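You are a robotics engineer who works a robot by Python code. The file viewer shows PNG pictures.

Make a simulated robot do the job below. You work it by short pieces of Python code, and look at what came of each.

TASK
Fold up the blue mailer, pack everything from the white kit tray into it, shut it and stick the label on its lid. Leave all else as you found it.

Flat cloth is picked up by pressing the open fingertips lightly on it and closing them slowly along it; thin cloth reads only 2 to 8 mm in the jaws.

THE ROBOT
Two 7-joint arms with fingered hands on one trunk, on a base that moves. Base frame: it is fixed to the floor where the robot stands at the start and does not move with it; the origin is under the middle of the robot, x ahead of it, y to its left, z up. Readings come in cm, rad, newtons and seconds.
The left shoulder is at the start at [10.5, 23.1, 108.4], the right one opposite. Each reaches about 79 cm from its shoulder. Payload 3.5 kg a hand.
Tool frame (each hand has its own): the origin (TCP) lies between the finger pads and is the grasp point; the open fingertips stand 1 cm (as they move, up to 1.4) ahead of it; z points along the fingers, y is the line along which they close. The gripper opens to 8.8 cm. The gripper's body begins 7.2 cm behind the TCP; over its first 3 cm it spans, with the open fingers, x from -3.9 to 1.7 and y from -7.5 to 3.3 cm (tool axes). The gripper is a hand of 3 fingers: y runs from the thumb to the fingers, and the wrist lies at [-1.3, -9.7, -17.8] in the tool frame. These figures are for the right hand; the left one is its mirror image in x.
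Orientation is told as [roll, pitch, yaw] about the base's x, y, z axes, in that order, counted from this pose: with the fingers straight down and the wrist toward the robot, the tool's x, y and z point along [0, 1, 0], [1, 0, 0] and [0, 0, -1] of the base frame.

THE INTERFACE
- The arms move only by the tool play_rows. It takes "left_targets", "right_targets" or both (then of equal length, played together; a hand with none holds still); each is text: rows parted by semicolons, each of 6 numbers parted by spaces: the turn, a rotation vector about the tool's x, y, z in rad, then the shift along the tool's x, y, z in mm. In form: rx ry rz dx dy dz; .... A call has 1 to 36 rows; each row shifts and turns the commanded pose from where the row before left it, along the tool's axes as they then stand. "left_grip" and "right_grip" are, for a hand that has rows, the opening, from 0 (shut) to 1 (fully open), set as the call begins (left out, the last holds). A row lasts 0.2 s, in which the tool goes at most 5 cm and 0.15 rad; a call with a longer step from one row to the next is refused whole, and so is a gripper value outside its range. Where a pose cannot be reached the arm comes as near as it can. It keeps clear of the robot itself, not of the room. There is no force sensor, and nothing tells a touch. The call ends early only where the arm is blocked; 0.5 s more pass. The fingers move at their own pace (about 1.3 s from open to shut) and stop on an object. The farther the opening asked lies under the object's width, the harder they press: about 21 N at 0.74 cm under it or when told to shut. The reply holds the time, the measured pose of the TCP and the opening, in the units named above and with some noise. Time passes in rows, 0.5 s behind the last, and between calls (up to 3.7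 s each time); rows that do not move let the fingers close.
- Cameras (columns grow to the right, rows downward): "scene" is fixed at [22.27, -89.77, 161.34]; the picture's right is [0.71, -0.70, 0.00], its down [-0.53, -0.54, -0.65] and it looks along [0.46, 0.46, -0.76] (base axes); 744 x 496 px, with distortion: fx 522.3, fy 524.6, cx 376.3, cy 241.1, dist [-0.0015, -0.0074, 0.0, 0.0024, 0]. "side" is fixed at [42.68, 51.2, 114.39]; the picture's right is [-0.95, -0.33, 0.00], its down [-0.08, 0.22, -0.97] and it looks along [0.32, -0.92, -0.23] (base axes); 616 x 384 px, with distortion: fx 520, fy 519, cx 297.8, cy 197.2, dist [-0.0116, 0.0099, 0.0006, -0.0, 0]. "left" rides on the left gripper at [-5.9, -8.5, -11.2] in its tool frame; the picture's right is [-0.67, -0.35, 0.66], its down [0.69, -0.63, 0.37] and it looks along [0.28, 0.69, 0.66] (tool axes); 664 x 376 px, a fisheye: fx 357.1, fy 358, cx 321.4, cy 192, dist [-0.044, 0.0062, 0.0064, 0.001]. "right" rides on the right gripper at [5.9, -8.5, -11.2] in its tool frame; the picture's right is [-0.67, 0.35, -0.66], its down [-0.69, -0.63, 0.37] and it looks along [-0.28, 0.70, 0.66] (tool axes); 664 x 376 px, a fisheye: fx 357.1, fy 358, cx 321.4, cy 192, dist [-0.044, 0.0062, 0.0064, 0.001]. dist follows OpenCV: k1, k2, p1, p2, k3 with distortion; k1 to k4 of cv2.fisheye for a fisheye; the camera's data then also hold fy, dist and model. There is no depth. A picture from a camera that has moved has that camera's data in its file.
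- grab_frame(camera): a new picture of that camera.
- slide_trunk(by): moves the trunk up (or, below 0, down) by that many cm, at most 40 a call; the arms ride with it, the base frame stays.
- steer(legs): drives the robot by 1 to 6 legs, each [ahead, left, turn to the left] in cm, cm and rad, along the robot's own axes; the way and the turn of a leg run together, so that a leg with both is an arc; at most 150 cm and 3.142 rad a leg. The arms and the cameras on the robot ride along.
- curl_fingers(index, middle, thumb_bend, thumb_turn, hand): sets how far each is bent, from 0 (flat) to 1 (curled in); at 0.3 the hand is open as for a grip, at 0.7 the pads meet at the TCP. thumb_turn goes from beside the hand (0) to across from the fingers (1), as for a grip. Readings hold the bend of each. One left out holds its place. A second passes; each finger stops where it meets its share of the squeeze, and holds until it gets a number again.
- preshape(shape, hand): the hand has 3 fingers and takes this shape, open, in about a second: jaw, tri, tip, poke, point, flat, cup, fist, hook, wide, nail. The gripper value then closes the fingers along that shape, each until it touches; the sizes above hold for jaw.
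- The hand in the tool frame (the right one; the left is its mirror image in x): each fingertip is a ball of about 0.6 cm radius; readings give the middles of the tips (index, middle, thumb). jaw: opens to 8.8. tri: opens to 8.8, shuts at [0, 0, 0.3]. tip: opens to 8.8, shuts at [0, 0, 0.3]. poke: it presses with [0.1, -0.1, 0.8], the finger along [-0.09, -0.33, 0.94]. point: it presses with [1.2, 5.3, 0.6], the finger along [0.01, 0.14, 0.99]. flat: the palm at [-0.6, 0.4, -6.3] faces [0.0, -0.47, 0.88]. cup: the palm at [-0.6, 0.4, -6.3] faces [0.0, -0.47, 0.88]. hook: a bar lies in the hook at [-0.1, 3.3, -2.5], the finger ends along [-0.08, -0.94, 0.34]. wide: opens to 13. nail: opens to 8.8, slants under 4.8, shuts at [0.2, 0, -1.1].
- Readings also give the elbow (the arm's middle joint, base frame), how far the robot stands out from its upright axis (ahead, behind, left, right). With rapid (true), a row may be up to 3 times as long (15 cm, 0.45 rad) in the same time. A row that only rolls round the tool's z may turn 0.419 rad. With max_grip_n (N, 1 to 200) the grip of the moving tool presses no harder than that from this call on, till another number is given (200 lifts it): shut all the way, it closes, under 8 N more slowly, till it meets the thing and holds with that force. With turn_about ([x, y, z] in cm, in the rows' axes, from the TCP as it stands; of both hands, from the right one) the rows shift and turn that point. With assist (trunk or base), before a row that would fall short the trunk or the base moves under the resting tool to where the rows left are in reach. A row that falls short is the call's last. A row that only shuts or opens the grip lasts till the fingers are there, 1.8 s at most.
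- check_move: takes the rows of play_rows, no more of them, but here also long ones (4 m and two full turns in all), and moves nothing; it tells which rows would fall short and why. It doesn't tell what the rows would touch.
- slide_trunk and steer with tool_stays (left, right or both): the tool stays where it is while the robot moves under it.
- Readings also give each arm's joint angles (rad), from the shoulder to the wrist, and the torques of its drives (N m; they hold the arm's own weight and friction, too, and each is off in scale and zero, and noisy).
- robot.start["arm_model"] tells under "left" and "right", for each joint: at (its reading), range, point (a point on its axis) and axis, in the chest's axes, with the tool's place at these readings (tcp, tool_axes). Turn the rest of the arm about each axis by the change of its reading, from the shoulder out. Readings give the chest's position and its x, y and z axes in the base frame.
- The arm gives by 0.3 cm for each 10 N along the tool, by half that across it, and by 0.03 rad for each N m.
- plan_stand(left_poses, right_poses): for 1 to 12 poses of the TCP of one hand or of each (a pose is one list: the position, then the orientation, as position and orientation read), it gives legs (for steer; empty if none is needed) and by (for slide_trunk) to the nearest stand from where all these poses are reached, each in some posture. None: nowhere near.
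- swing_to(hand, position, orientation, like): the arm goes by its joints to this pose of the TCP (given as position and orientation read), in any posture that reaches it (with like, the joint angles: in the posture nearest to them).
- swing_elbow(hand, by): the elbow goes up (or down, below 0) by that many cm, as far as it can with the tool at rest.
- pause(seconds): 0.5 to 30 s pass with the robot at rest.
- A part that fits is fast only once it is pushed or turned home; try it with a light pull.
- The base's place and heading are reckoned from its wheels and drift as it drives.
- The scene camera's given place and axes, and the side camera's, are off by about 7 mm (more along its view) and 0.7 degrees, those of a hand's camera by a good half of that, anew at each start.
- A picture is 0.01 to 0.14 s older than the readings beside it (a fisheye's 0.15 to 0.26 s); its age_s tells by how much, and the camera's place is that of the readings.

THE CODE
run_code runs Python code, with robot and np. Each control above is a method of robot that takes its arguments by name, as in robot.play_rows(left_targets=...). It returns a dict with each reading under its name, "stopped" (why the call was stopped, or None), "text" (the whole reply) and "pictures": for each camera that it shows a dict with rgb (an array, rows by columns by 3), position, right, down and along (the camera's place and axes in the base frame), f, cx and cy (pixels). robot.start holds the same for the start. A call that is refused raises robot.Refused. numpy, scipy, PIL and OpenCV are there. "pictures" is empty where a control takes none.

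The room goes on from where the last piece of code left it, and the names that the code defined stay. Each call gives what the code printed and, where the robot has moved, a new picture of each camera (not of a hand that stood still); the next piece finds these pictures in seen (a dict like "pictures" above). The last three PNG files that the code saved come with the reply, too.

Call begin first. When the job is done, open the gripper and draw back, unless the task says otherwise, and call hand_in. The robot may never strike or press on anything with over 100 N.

Request:
begin()

```text
The code runs in /workdir/runs/start0.
time_s: 0.0
left_position: [49.5, -1.95, 110.43]
left_orientation: [0.002, 0.002, 0.001]
left_gripper_width: 8.76
left_shape: jaw
left_bend: [0.3, 0.3, 0.3, 0.97]
left_fingertips: [[-0.57, 4.86, 0.23], [0.88, 5.0, 0.32], [-0.05, -5.05, 0.06]]
left_joint angles: [2.175, 0.712, -1.133, 1.733, 2.142, -2.157, 2.218]
left_joint torques: [11.96, 4.35, 4.69, -2.3, -0.22, -0.11, 0.1]
left_elbow: [37.62, 27.23, 121.6]
right_position: [38.75, -40.83, 89.36]
right_orientation: [-0.001, 0.001, 0.0]
right_gripper_width: 8.81
right_shape: jaw
right_bend: [0.3, 0.3, 0.3, 0.97]
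right_fingertips: [[0.5, 4.89, 0.16], [-0.98, 5.02, 0.33], [0.01, -5.02, 0.16]]
right_joint angles: [0.401, 2.527, -0.768, 2.398, 0.707, -0.134, 1.651]
right_joint torques: [3.0, 10.58, 1.92, -1.76, 0.0, -0.06, 0.06]
right_elbow: [9.89, -43.08, 129.42]
trunk travel left (down, up): [-15.0, 30.5]
robot x, y, heading: [0.18, 0.06, -0.001]
stands out: [55.9, 23.4, 32.7, 50.6]
chest position: [4.73, -0.19, 106.65]
chest axes: [[0.9695, 0.0003, -0.245], [0.0, 1.0, 0.0013], [0.245, -0.0013, 0.9695]]
at 0 s; pictures: scene, right, left, side
```

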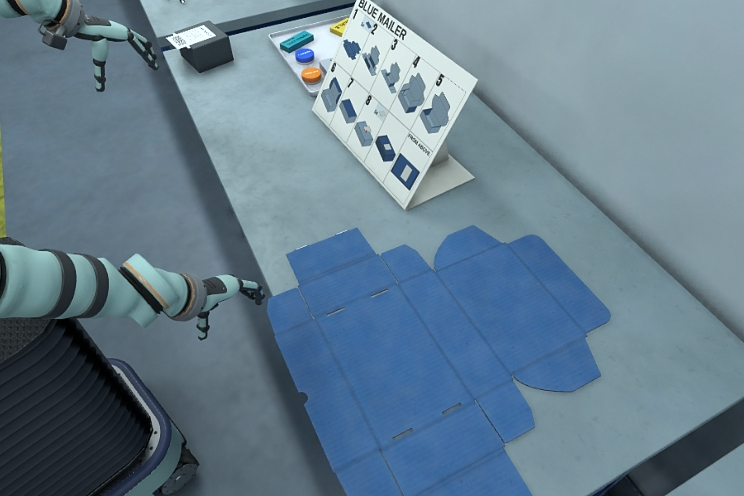

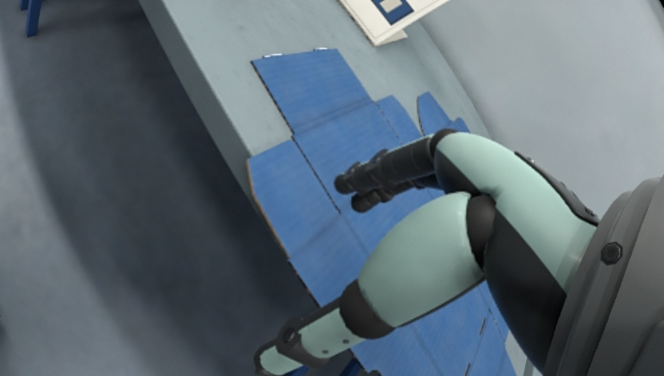

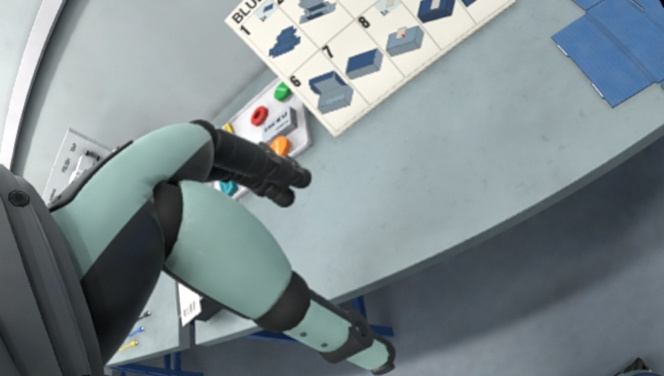

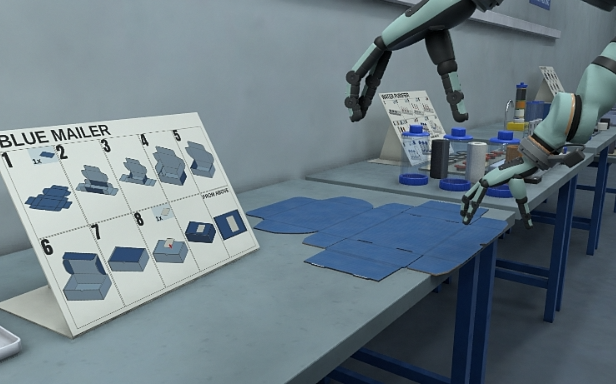

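```python
from PIL import Image
import cv2, json
print(robot.start.keys())
for k,v in robot.start.items():
    if k not in ('pictures','text'): print(k, v)
for c,p in robot.start['pictures'].items():
    print(c,{k:(v if k!='rgb' else v.shape) for k,v in p.items()})
def up(im,box=None,s=3,name='a.png'):
    a=Image.fromarray(np.asarray(im))
    if box: a=a.crop(box)
    a=a.resize((int(a.width*s),int(a.height*s)),Image.LANCZOS); a.save(name)
P=robot.start['pictures']
up(P['side']['rgb'],(0,100,280,345),5,'a.png')
up(P['scene']['rgb'],(240,200,640,496),3.5,'b.png')
up(P['scene']['rgb'],(150,0,500,220),4,'c.png')
```

```text
dict_keys(['stopped', 'text', 'time_s', 'left_position', 'left_orientation', 'left_gripper_width', 'left_shape', 'left_bend', 'left_fingertips', 'left_joint angles', 'left_joint torques', 'left_elbow', 'right_position', 'right_orientation', 'right_gripper_width', 'right_shape', 'right_bend', 'right_fingertips', 'right_joint angles', 'right_joint torques', 'right_elbow', 'trunk travel left (down, up)', 'robot x, y, heading', 'stands out', 'chest position', 'chest axes', 'pictures', 'arm_model'])
stopped None
time_s 0.0
left_position [49.5, -1.95, 110.43]
left_orientation [0.002, 0.002, 0.001]
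left_gripper_width 8.76
left_shape jaw
left_bend [0.3, 0.3, 0.3, 0.97]
left_fingertips [[-0.57, 4.86, 0.23], [0.88, 5.0, 0.32], [-0.05, -5.05, 0.06]]
left_joint angles [2.175, 0.712, -1.133, 1.733, 2.142, -2.157, 2.218]
left_joint torques [11.96, 4.35, 4.69, -2.3, -0.22, -0.11, 0.1]
left_elbow [37.62, 27.23, 121.6]
right_position [38.75, -40.83, 89.36]
right_orientation [-0.001, 0.001, 0.0]
right_gripper_width 8.81
right_shape jaw
right_bend [0.3, 0.3, 0.3, 0.97]
right_fingertips [[0.5, 4.89, 0.16], [-0.98, 5.02, 0.33], [0.01, -5.02, 0.16]]
right_joint angles [0.401, 2.527, -0.768, 2.398, 0.707, -0.134, 1.651]
right_joint torques [3.0, 10.58, 1.92, -1.76, 0.0, -0.06, 0.06]
right_elbow [9.89, -43.08, 129.42]
trunk travel left (down, up) [-15.0, 30.5]
robot x, y, heading [0.18, 0.06, -0.001]
stands out [55.9, 23.4, 32.7, 50.6]
chest position [4.73, -0.19, 106.65]
chest axes [[0.9695, 0.0003, -0.245], [0.0, 1.0, 0.0013], [0.245, -0.0013, 0.9695]]
arm_model {'left': {'at': [2.17503, 0.71279, -1.13289, 1.73276, 2.14169, -2.15653, 2.21814], 'range': [[-1.15192, 2.96706], [-0.40143, 2.56563], [-2.56563, 2.56563], [0.03491, 2.51327], [-2.86234, 2.86234], [-2.86234, 2.86234], [-3.00197, 3.00197]], 'point': [[3.63, 17.44, 0.03], [5.26, 23.26, 3.02], [12.05, 25.33, 8.6], [28.07, 27.42, 22.45], [29.64, 18.66, 26.03], [28.37, -0.41, 29.59], [32.66, -0.42, 26.15]], 'axis': [[0.0007, -0.9557, -0.2943], [-0.5709, -0.242, 0.7846], [-0.7518, -0.23, -0.618], [0.6569, -0.1805, -0.732], [0.0652, 0.9809, -0.1834], [-0.8221, 0.5221, -0.2272], [-0.7805, 0.0012, 0.6252]], 'slides': [False, False, False, False, False, False, False], 'tcp': [42.15, -1.71, 14.75], 'tool_axes': [[0.0002, 1.0, -0.0016], [0.969, 0.0002, 0.2471], [0.2471, -0.0016, -0.969]]}, 'right': {'at': [0.40143, 2.52776, -0.76742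, 2.39773, 0.70599, -0.13369, 1.65038], 'range': [[-1.15192, 2.96706], [-0.40143, 2.56563], [-2.56563, 2.56563], [0.03491, 2.51327], [-2.86234, 2.86234], [-2.86234, 2.86234], [-3.00197, 3.00197]], 'point': [[3.62, -17.16, 0.08], [4.4, -23.86, 0.24], [2.22, -29.18, 7.2], [-0.34, -42.97, 23.21], [8.12, -44.08, 18.81], [23.12, -41.86, 6.65], [27.41, -41.86, 3.21]], 'axis': [[-0.0013, -0.955, 0.2967], [-0.9193, -0.1157, -0.3762], [-0.2414, -0.5894, 0.771], [0.4144, 0.6558, 0.6311], [0.7718, 0.1142, -0.6255], [0.93, 0.07, 0.3607], [0.7804, -0.0012, -0.6253]], 'slides': [False, False, False, False, False, False, False], 'tcp': [36.9, -40.62, -8.19], 'tool_axes': [[-0.0003, 1.0, -0.0023], [0.969, 0.0009, 0.247], [0.247, -0.0021, -0.969]]}}
scene {'position': array([ 22.27, -89.77, 161.34]), 'right': array([ 0.7113, -0.7029,  0.    ]), 'down': array([-0.5346, -0.5409, -0.6494]), 'along': array([ 0.4565,  0.4619, -0.7605]), 'f': 522.3, 'cx': 376.3, 'cy': 241.1, 'fy': 524.6, 'dist': array([-0.0015, -0.0074,  0.    ,  0.0024,  0.    ]), 'model': 'radial', 'age_s': 0.111, 'rgb': (496, 744, 3)}
right {'position': array([ 30.21, -34.78, 100.56]), 'right': array([ 0.351 , -0.6694,  0.6548]), 'down': array([-0.6289, -0.6866, -0.3647]), 'along': array([ 0.6938, -0.2837, -0.6619]), 'f': 357.1, 'cx': 321.4, 'cy': 192.0, 'fy': 358.0, 'dist': array([-0.044 ,  0.0062,  0.0064,  0.001 ]), 'model': 'fisheye', 'age_s': 0.222, 'rgb': (376, 664, 3)}
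left {'position': array([ 40.93,  -7.87, 121.68]), 'right': array([-0.3475, -0.6694, -0.6565]), 'down': array([-0.6298,  0.6854, -0.3655]), 'along': array([ 0.6946,  0.2865, -0.6598]), 'f': 357.1, 'cx': 321.4, 'cy': 192.0, 'fy': 358.0, 'dist': array([-0.044 ,  0.0062,  0.0064,  0.001 ]), 'model': 'fisheye', 'age_s': 0.237, 'rgb': (376, 664, 3)}
side {'position': array([ 42.68,  51.2 , 114.39]), 'right': array([-0.9454, -0.3258,  0.    ]), 'down': array([-0.0759,  0.2202, -0.9725]), 'along': array([ 0.3169, -0.9194, -0.2329]), 'f': 520.0, 'cx': 297.8, 'cy': 197.2, 'fy': 519.0, 'dist': array([-0.0116,  0.0099,  0.0006, -0.    ,  0.    ]), 'model': 'radial', 'age_s': 0.11, 'rgb': (384, 616, 3)}
at 0 s; pictures: a.png, b.png, c.png
```

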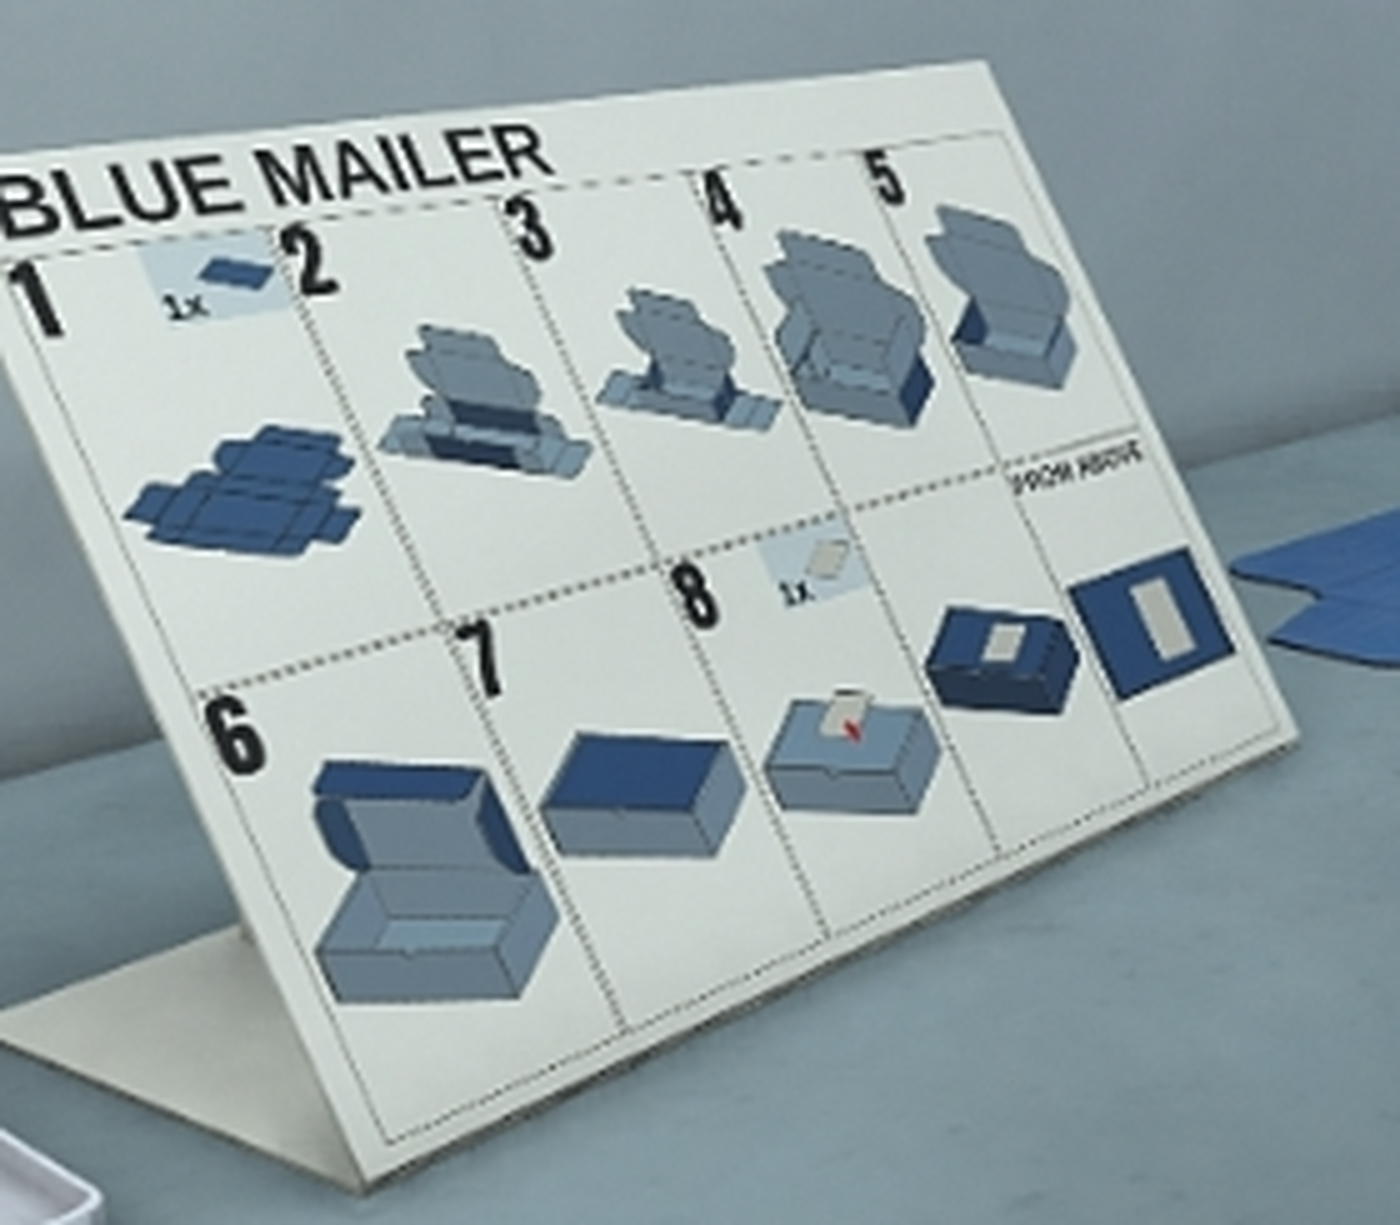

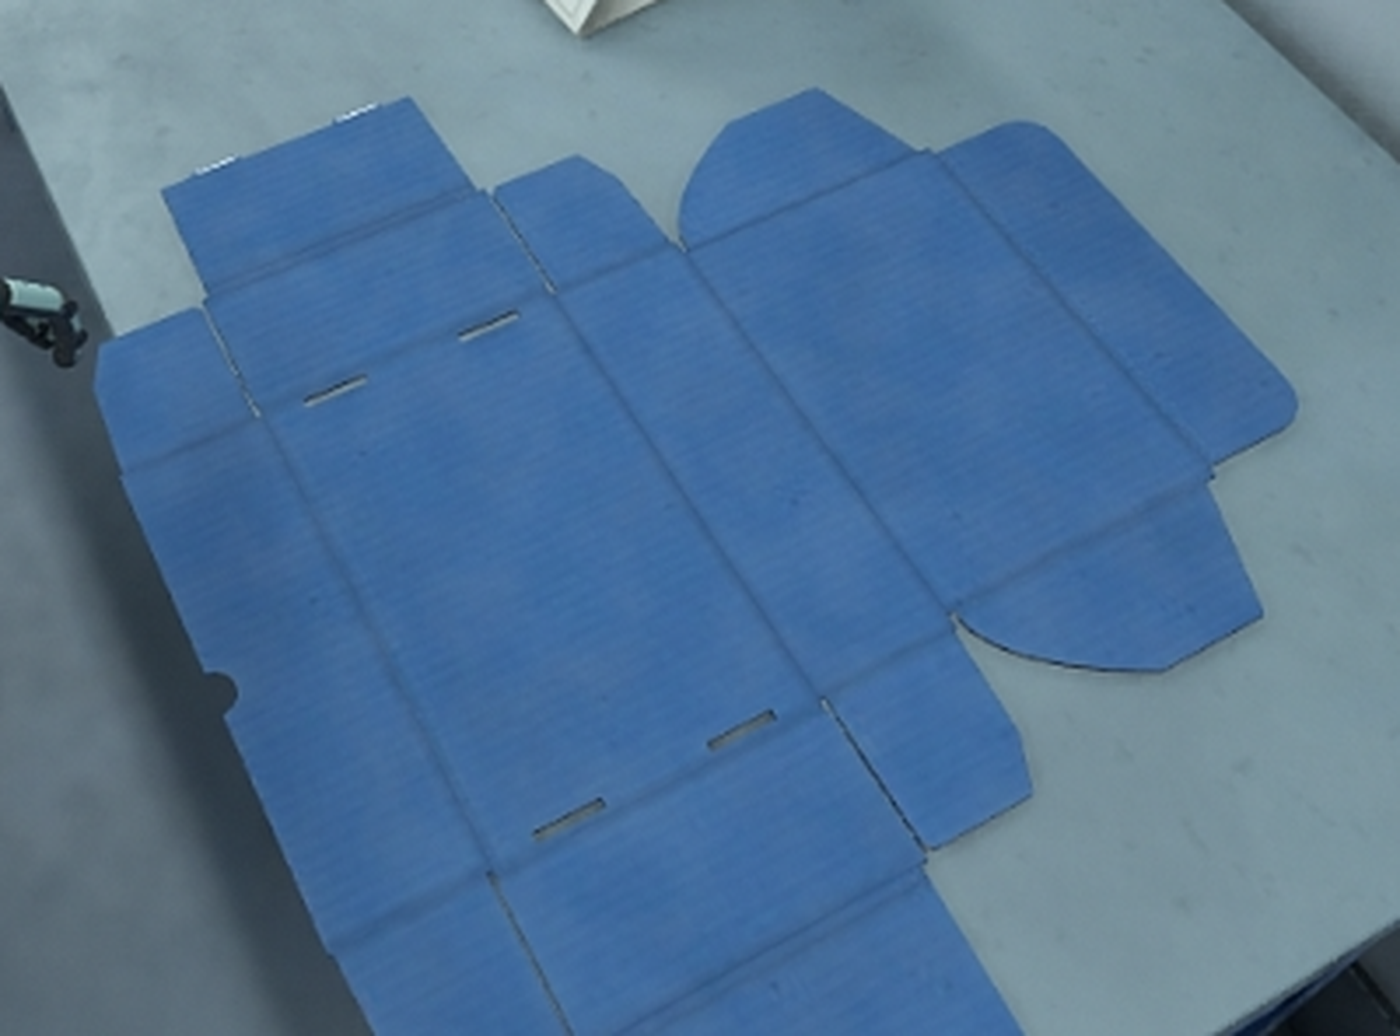

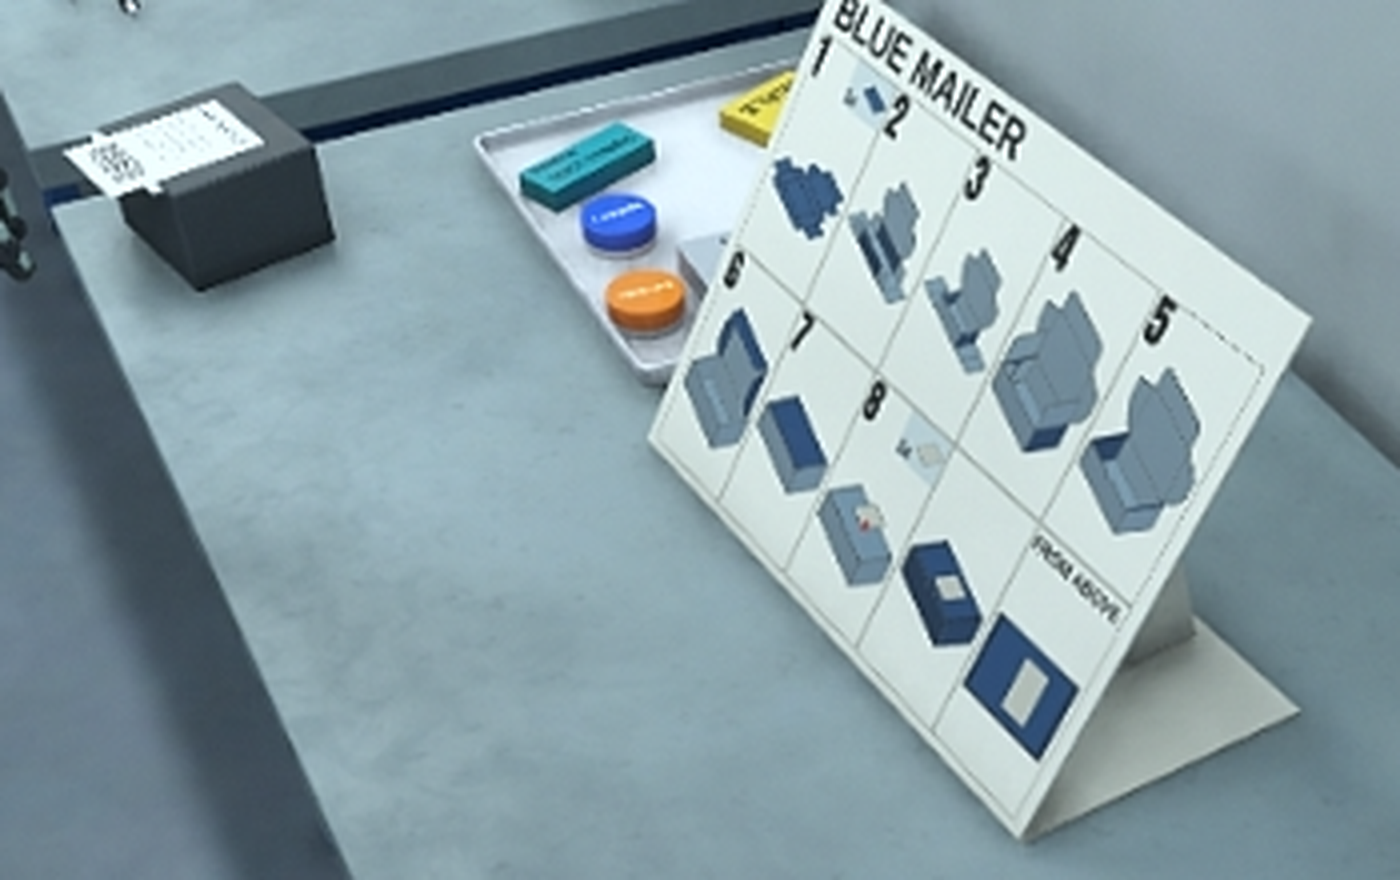

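```python
import time
from scipy.spatial.transform import Rotation as Rot
np.set_printoptions(precision=2,suppress=True,linewidth=160)
def Kof(p): return np.array([[p['f'],0,p['cx']],[0,p['fy'],p['cy']],[0,0,1.]])
def Rof(p): return np.array([p['right'],p['down'],p['along']],float)
def ray(p,uv):
    a=np.array([[uv]],float)
    if p['model']=='fisheye': n=cv2.fisheye.undistortPoints(a,Kof(p),np.array(p['dist'],float))[0,0]
    else: n=cv2.undistortPoints(a,Kof(p),np.array(p['dist'],float))[0,0]
    d=Rof(p).T@np.array([n[0],n[1],1]); return np.array(p['position'],float),d/np.linalg.norm(d)
def onz(p,uv,z):
    o,d=ray(p,uv); return o+d*(z-o[2])/d[2]
def onplane(p,uv,pt,n):
    o,d=ray(p,uv); n=np.array(n,float); return o+d*((np.array(pt)-o)@n)/(d@n)
def proj(p,X):
    X=np.atleast_2d(np.array(X,float)); c=(X-p['position'])@Rof(p).T
    if p['model']=='fisheye':
        r=np.hypot(c[:,0],c[:,1]); th=np.arctan2(r,c[:,2]); k=p['dist']
        td=th*(1+k[0]*th**2+k[1]*th**4+k[2]*th**6+k[3]*th**8); s=td/np.maximum(r,1e-9)
        return np.stack([p['f']*c[:,0]*s+p['cx'],p['fy']*c[:,1]*s+p['cy']],1)
    return cv2.projectPoints(c,np.zeros(3),np.zeros(3),Kof(p),np.array(p['dist'],float))[0][:,0]
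def tri(*obs):
    A=np.zeros((3,3));b=np.zeros(3);rs=[ray(p,uv) for p,uv in obs]
    for o,d in rs:
        M=np.eye(3)-np.outer(d,d);A+=M;b+=M@o
    X=np.linalg.solve(A,b)
    return X,[round(float(np.linalg.norm(np.cross(X-o,d))),2) for o,d in rs]
sc=P['scene'];sd=P['side']
print(tri((sc,(286.3,254)),(sd,(378,280.5)),(P['right'],(251,61))))
print(tri((sc,(357,227.5)),(sd,(304,261)),(P['right'],(337,49))))
print(tri((sc,(406,210)),(sd,(259.5,248))))
print(tri((sc,(312,110)),(sd,(73,338))))
print(tri((sc,(477.5,80)),(sd,(197,112))))
up(sd['rgb'],(230,160,560,300),4,'a.png')
up(P['right']['rgb'],None,2,'b.png')
up(P['left']['rgb'],None,2,'c.png')
```

```text
(array([ 56.22, -30.61,  80.5 ]), [0.59, 0.39, 0.43])
(array([ 70.96, -35.37,  80.5 ]), [0.44, 0.34, 0.4])
(array([ 81.64, -38.86,  80.49]), [0.14, 0.14])
(array([90.25,  2.63, 80.68]), [0.17, 0.17])
(array([ 96.12, -41.85, 106.73]), [0.05, 0.05])
at 0 s; pictures: a.png, b.png, c.png
```

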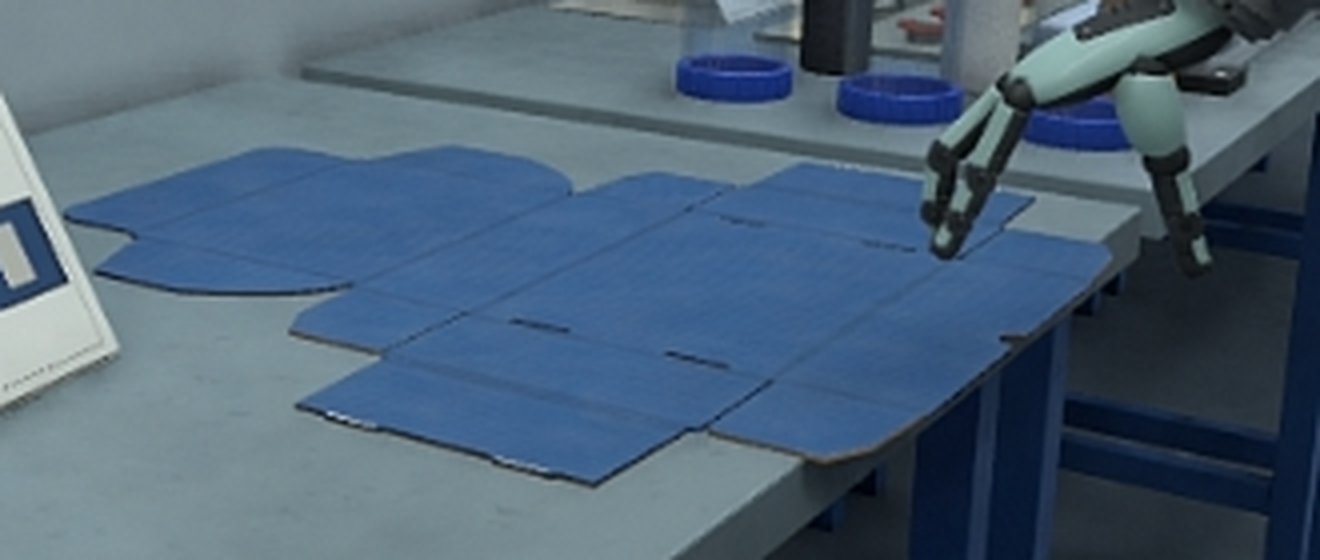

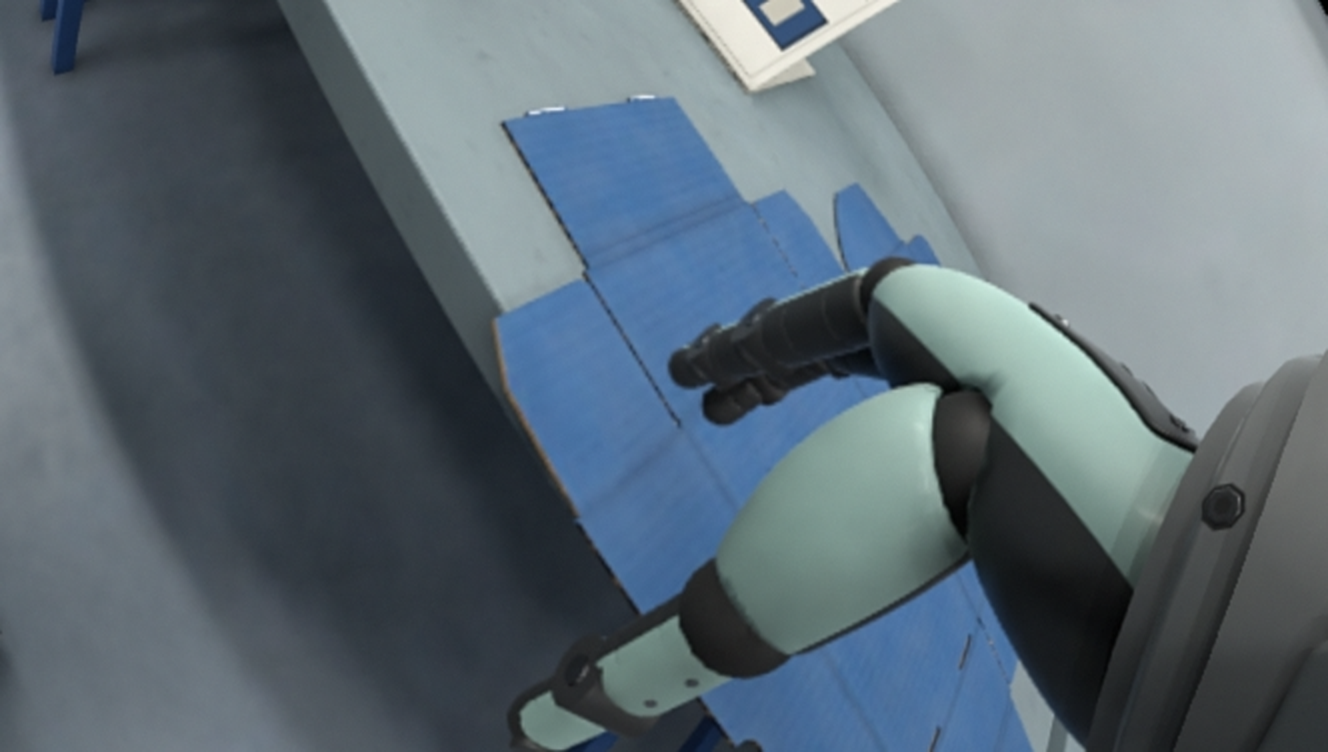

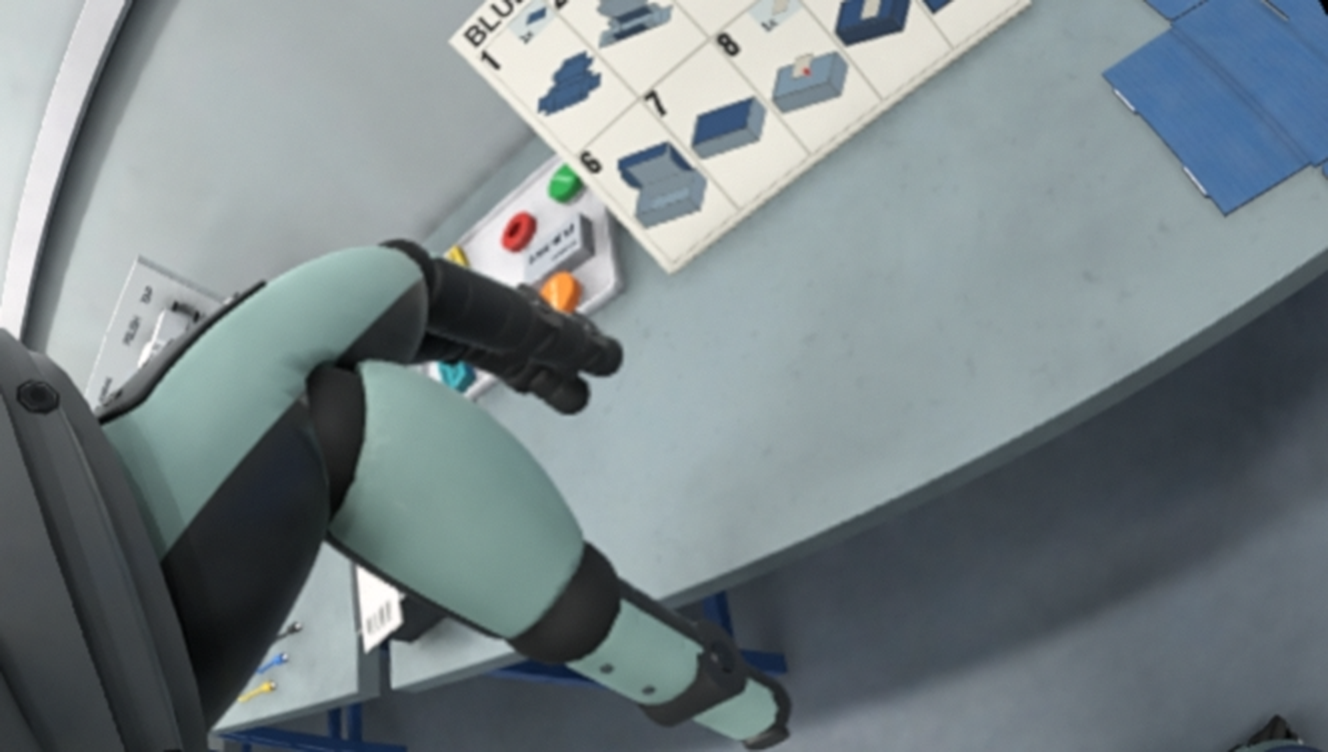

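```python
from PIL import ImageDraw
def ortho(p,z,xr,yr,s=12,name='a.png',grid=5):
    # image up = +x, image left = +y
    xs=np.arange(xr[1],xr[0],-1/s); ys=np.arange(yr[1],yr[0],-1/s)
    X,Y=np.meshgrid(xs,ys,indexing='ij')
    uv=proj(p,np.stack([X.ravel(),Y.ravel(),np.full(X.size,z)],1)).reshape(X.shape+(2,)).astype(np.float32)
    im=cv2.remap(np.asarray(p['rgb']),uv[...,0],uv[...,1],cv2.INTER_CUBIC)
    a=Image.fromarray(im).convert('RGBA'); ov=Image.new('RGBA',a.size,(0,0,0,0)); d=ImageDraw.Draw(ov)
    if grid:
        for x in np.arange(np.ceil(xr[0]/grid)*grid,xr[1],grid):
            v=(xr[1]-x)*s; d.line([(0,v),(a.width,v)],fill=(255,255,0,70)); d.text((2,v),f'{x:g}',fill=(255,255,0,255))
        for y in np.arange(np.ceil(yr[0]/grid)*grid,yr[1],grid):
            u=(yr[1]-y)*s; d.line([(u,0),(u,a.height)],fill=(255,255,0,70)); d.text((u+2,2),f'{y:g}',fill=(255,255,0,255))
    a=Image.alpha_composite(a,ov).convert('RGB'); a.save(name); return a
ortho(sc,80.5,(30,115),(-115,-20),14,'a.png');
ortho(sc,80.5,(30,130),(-125,60),7,'b.png',10);
pts={'baseFL':(258,415),'baseBL':(556,293),'baseFR':(490,872),'baseBR':(823,700),'frontTL':(122,478),'frontTR':(330,952),'backTL':(686,250),'backTR':(955,614),'lidL':(930,150),'lidR':(1215,477),'sideLF':(205,298),'sideLB':(487,190),'innerLF':(162,189),'innerLB':(410,97),'tuckL':(1040,125),'tuckR':(1298,400),'wingL1':(817,88),'wingL2':(728,122),'wingR1':(1263,615),'wingR2':(1165,671),'earFL':(198,308),'earFL2':(100,345),'earBL':(580,155),'earBL2':(497,188),'earBR':(1031,793),'earBR2':(930,851)}
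for k,(u,v) in pts.items():
    print(k,onz(sc,(240+u/3.5-0.5,200+v/3.5-0.5),80.5))
```

```text
baseFL [ 49.85 -45.61  80.5 ]
baseBL [ 66.4  -51.09  80.5 ]
baseFR [ 42.05 -70.4   80.5 ]
baseBR [ 58.51 -75.69  80.5 ]
frontTL [ 42.57 -43.62  80.5 ]
frontTR [ 34.88 -68.    80.5 ]
backTL [ 73.64 -54.13  80.5 ]
backTR [ 66.37 -77.43  80.5 ]
lidL [ 89.15 -59.28  80.5 ]
lidR [ 81.77 -82.21  80.5 ]
sideLF [ 52.59 -37.92  80.5 ]
sideLB [ 68.8  -43.35  80.5 ]
innerLF [ 55.66 -30.27  80.5 ]
innerLB [ 70.54 -35.1   80.5 ]
tuckL [ 95.3  -62.66  80.5 ]
tuckR [ 88.86 -82.84  80.5 ]
wingL1 [ 88.31 -51.65  80.5 ]
wingL2 [ 82.48 -49.67  80.5 ]
wingR1 [ 76.76 -87.76  80.5 ]
wingR2 [ 70.97 -86.    80.5 ]
earFL [ 51.9  -38.17  80.5 ]
earFL2 [ 46.66 -36.37  80.5 ]
earBL [ 74.46 -45.29  80.5 ]
earBL2 [ 69.31 -43.65  80.5 ]
earBR [ 61.7  -84.91  80.5 ]
earBR2 [ 56.4  -83.27  80.5 ]
at 0 s; pictures: a.png, b.png
```

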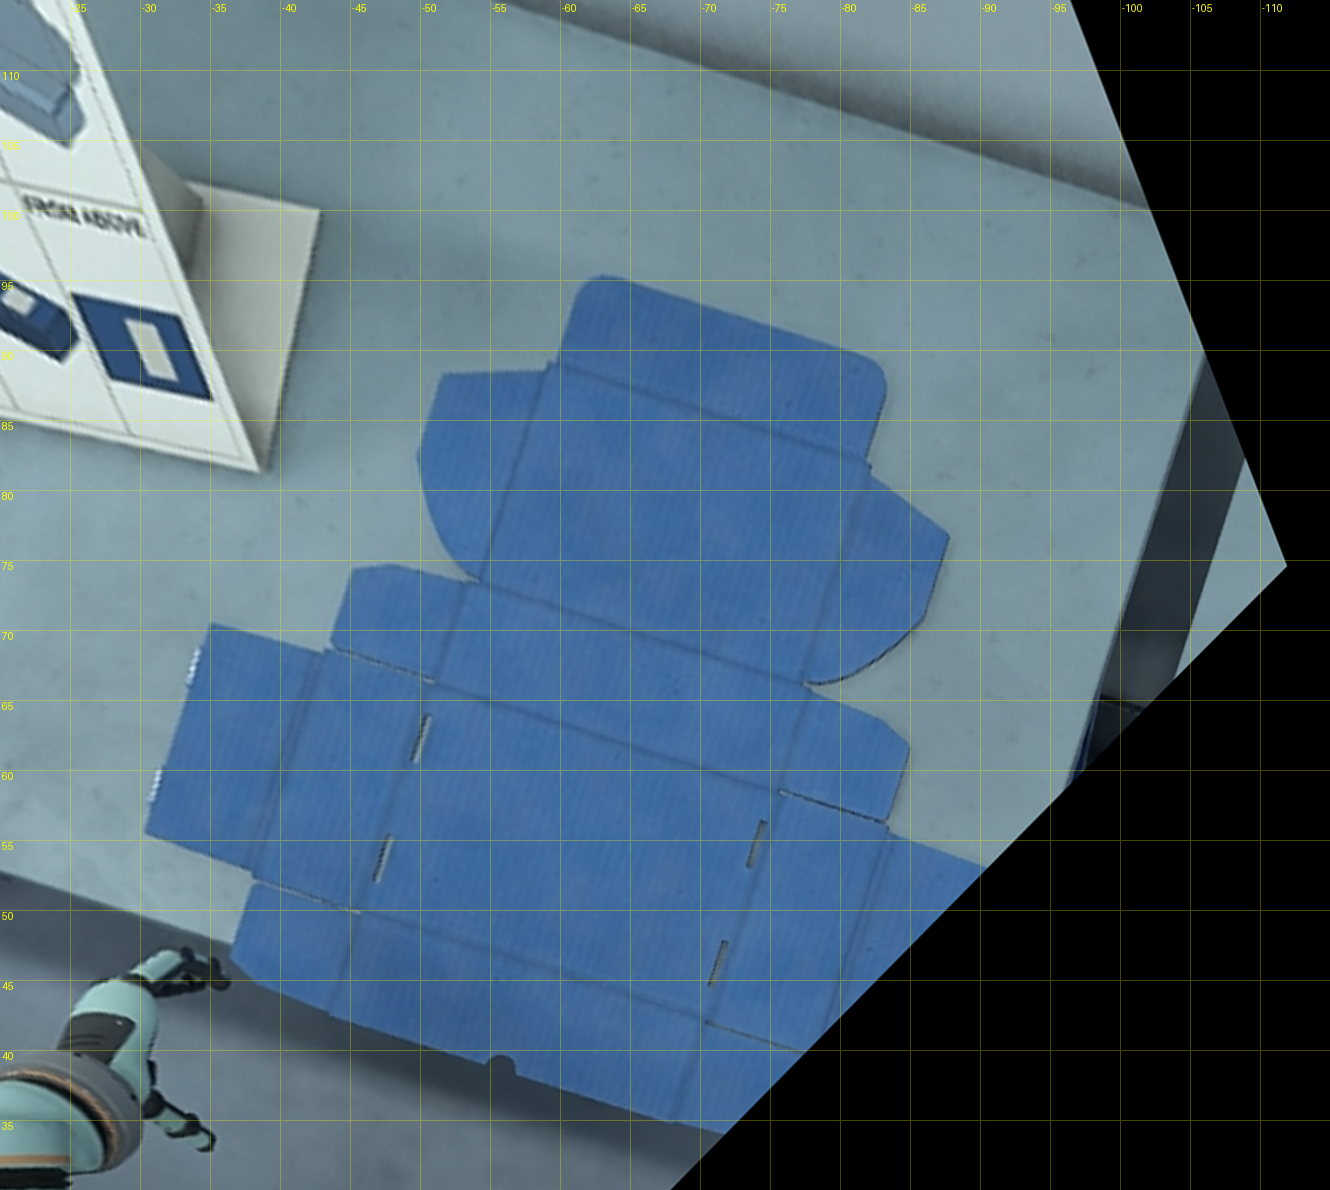

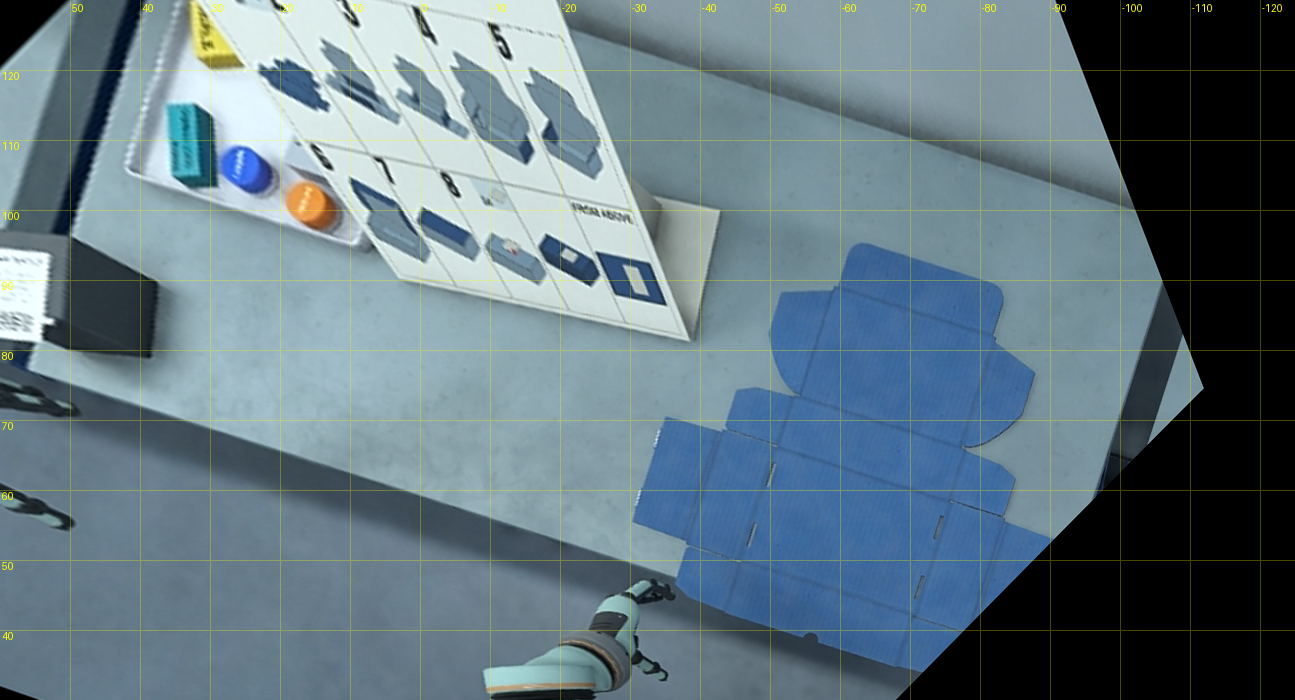

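```python
R0=np.array([[0,1,0],[1,0,0],[0,0,-1.]]).T
def o2R(o): return Rot.from_euler('xyz',o).as_matrix()@R0
def R2o(R): return Rot.from_matrix(R@R0.T).as_euler('xyz')
S=dict(robot.start); CMD={}
def upd(r):
    for k,v in r.items():
        if k!='pictures': S[k]=v
    return r
def meas(h): return np.array(S[h+'_position'],float),o2R(S[h+'_orientation'])
def sync(h=None):
    for k in ([h] if h else ['left','right']): CMD[k]=meas(k)
sync()
def tips(h):
    p,R=meas(h); return p+np.array(S[h+'_fingertips'])@R.T
def interp(a,b,n):
    (p0,Ra),(p1,Rb)=a,b; rv=Rot.from_matrix(Ra.T@Rb).as_rotvec()
    return [(p0+(p1-p0)*i/n,Ra@Rot.from_rotvec(rv*i/n).as_matrix()) for i in range(1,n+1)]
def nsteps(a,b,v,w):
    return max(1,int(np.ceil(max(np.linalg.norm(a[0]-b[0])/v,Rot.from_matrix(a[1].T@b[1]).magnitude()/w)-1e-6)))
def rows(a,seq):
    out=[]
    for b in seq:
        rv=Rot.from_matrix(a[1].T@b[1]).as_rotvec(); d=a[1].T@(b[0]-a[0])*10
        out.append(' '.join(f'{x:.5f}' for x in rv)+' '+' '.join(f'{x:.3f}' for x in d)); a=b
    return '; '.join(out)
def play(seqs,grips={},**kw):
    n=max(len(s) for s in seqs.values())
    seqs={h:list(s)+[s[-1]]*(n-len(s)) for h,s in seqs.items()}
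    for i in range(0,n,36):
        a=dict(kw)
        for h,s in seqs.items():
            a[h+'_targets']=rows(CMD[h],s[i:i+36])
            if i==0 and grips.get(h) is not None: a[h+'_grip']=grips[h]
        r=upd(robot.play_rows(**a))
        if r['stopped']:
            print('STOPPED',r['stopped']); print(r['text'][:600])
            for h in seqs: sync(h)
            return r
        for h,s in seqs.items(): CMD[h]=s[i:i+36][-1]
    return r
def path(h,wps,v=3,w=0.12):
    a=CMD[h];seq=[]
    for b in wps:
        b=(np.array(b[0],float),a[1] if b[1] is None else b[1])
        seq+=interp(a,b,nsteps(a,b,v,w));a=b
    return seq
r=play({'left':path('left',[((47,8,101),o2R([0,0,0]))]),'right':path('right',[((36,-38,100),o2R([0,0,0]))])})
print(r['text'])
def profile(h,p,s=22):
    pos,R=meas(h)
    ys=np.arange(12,-14,-1/s); zs=np.arange(-20,4,1/s)
    Z,Y=np.meshgrid(zs,ys,indexing='ij')
    Xw=pos+np.stack([np.zeros(Y.size),Y.ravel(),Z.ravel()],1)@R.T
    uv=proj(p,Xw).reshape(Y.shape+(2,)).astype(np.float32)
    a=Image.fromarray(cv2.remap(np.asarray(p['rgb']),uv[...,0],uv[...,1],cv2.INTER_CUBIC)).convert('RGBA')
    ov=Image.new('RGBA',a.size,(0,0,0,0));d=ImageDraw.Draw(ov)
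    for y in range(-14,13,2): d.line([((12-y)*s,0),((12-y)*s,a.height)],fill=(255,255,0,60));d.text(((12-y)*s,0),str(y),fill=(255,255,0,255))
    for z in range(-20,5,2): d.line([(0,(z+20)*s),(a.width,(z+20)*s)],fill=(255,255,0,60));d.text((0,(z+20)*s),str(z),fill=(255,255,0,255))
    for t in S[h+'_fingertips']:
        u,v=(12-t[1])*s,(t[2]+20)*s; d.ellipse([u-.6*s,v-.6*s,u+.6*s,v+.6*s],outline=(255,0,0,255))
    return Image.alpha_composite(a,ov).convert('RGB')
def sheet(ims,cols,name):
    w=max(i.width for i in ims);h=max(i.height for i in ims);rws=(len(ims)+cols-1)//cols
    a=Image.new('RGB',(w*cols,h*rws))
    for k,i in enumerate(ims): a.paste(i,((k%cols)*w,(k//cols)*h))
    a.save(name)
def cam(c):
    r=robot.grab_frame(camera=c); upd(r); return r['pictures'][c]
ims=[]
for sh in ['jaw','poke','point','flat','hook','wide']:
    upd(robot.preshape(shape=sh,hand='left')); upd(robot.pause(seconds=0.5))
    print(sh,S['left_fingertips'],S['left_bend'],S['left_gripper_width']); ims.append(profile('left',cam('side')))
sheet(ims,3,'a.png')
```

```text
time_s: 2.5
left_position: [46.77, 8.13, 101.09]
left_orientation: [-0.002, -0.002, 0.0]
left_gripper_width: 8.76
left_shape: jaw
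left_bend: [0.3, 0.3, 0.3, 0.97]
left_fingertips: [[-0.57, 4.86, 0.23], [0.88, 5.0, 0.32], [-0.05, -5.05, 0.06]]
left_joint angles: [1.895, 1.033, -1.11, 2.211, 1.972, -2.049, 2.264]
left_joint torques: [10.84, 3.19, 4.66, -1.89, -0.27, -0.18, 0.09]
left_elbow: [35.77, 38.09, 115.95]
right_position: [35.74, -38.14, 100.22]
right_orientation: [0.0, -0.001, -0.002]
right_gripper_width: 8.79
right_shape: jaw
right_bend: [0.3, 0.3, 0.3, 0.97]
right_fingertips: [[0.5, 4.89, 0.16], [-0.98, 5.02, 0.33], [0.01, -5.02, 0.16]]
right_joint angles: [1.206, 2.576, -0.944, 2.468, 2.136, -0.777, 0.641]
right_joint torques: [0.79, 6.15, 2.57, -2.21, -0.06, 0.27, 0.09]
right_elbow: [-1.57, -44.81, 124.84]
left joints allow a turn about the tool's z of: [2.094, -1.396]
right joints allow a turn about the tool's z of: [0.175, -1.222]
trunk travel left (down, up): [-15.0, 30.5]
robot x, y, heading: [0.18, 0.06, -0.001]
stands out: [53.1, 23.4, 44.2, 52.1]
chest position: [4.54, -0.14, 106.8]
chest axes: [[0.9697, 0.0002, -0.2442], [0.0, 1.0, 0.0007], [0.2442, -0.0007, 0.9697]]
jaw [[-0.57, 4.86, 0.23], [0.88, 5.0, 0.32], [-0.05, -5.05, 0.06]] [0.3, 0.3, 0.3, 0.97] 8.76
poke [[-0.18, 0.21, 0.26], [0.9, -0.23, -3.86], [-0.46, -0.23, -3.36]] [0.7, 0.93, 1.0, 1.0] 0.01
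point [[-1.1, 5.02, 0.18], [0.77, -0.57, -4.85], [-1.49, 2.64, -2.35]] [0.29, 1.0, 1.0, 0.86] 0.01
flat [[-1.05, 8.1, -2.02], [0.99, 8.92, -1.56], [-3.45, 4.88, -3.93]] [0.0, 0.01, 0.7, 0.0] 0.01
hook [[-0.57, 2.78, -1.35], [0.96, 3.08, -0.95], [-4.11, 4.13, -3.48]] [0.6, 0.52, 0.76, 0.13] 3.98
wide [[-0.45, 6.99, -1.26], [0.85, 6.98, -1.06], [0.0, -7.12, -1.34]] [0.14, 0.16, 0.0, 1.0] 12.96
at 13 s; pictures: scene, right, left, side, a.png
```

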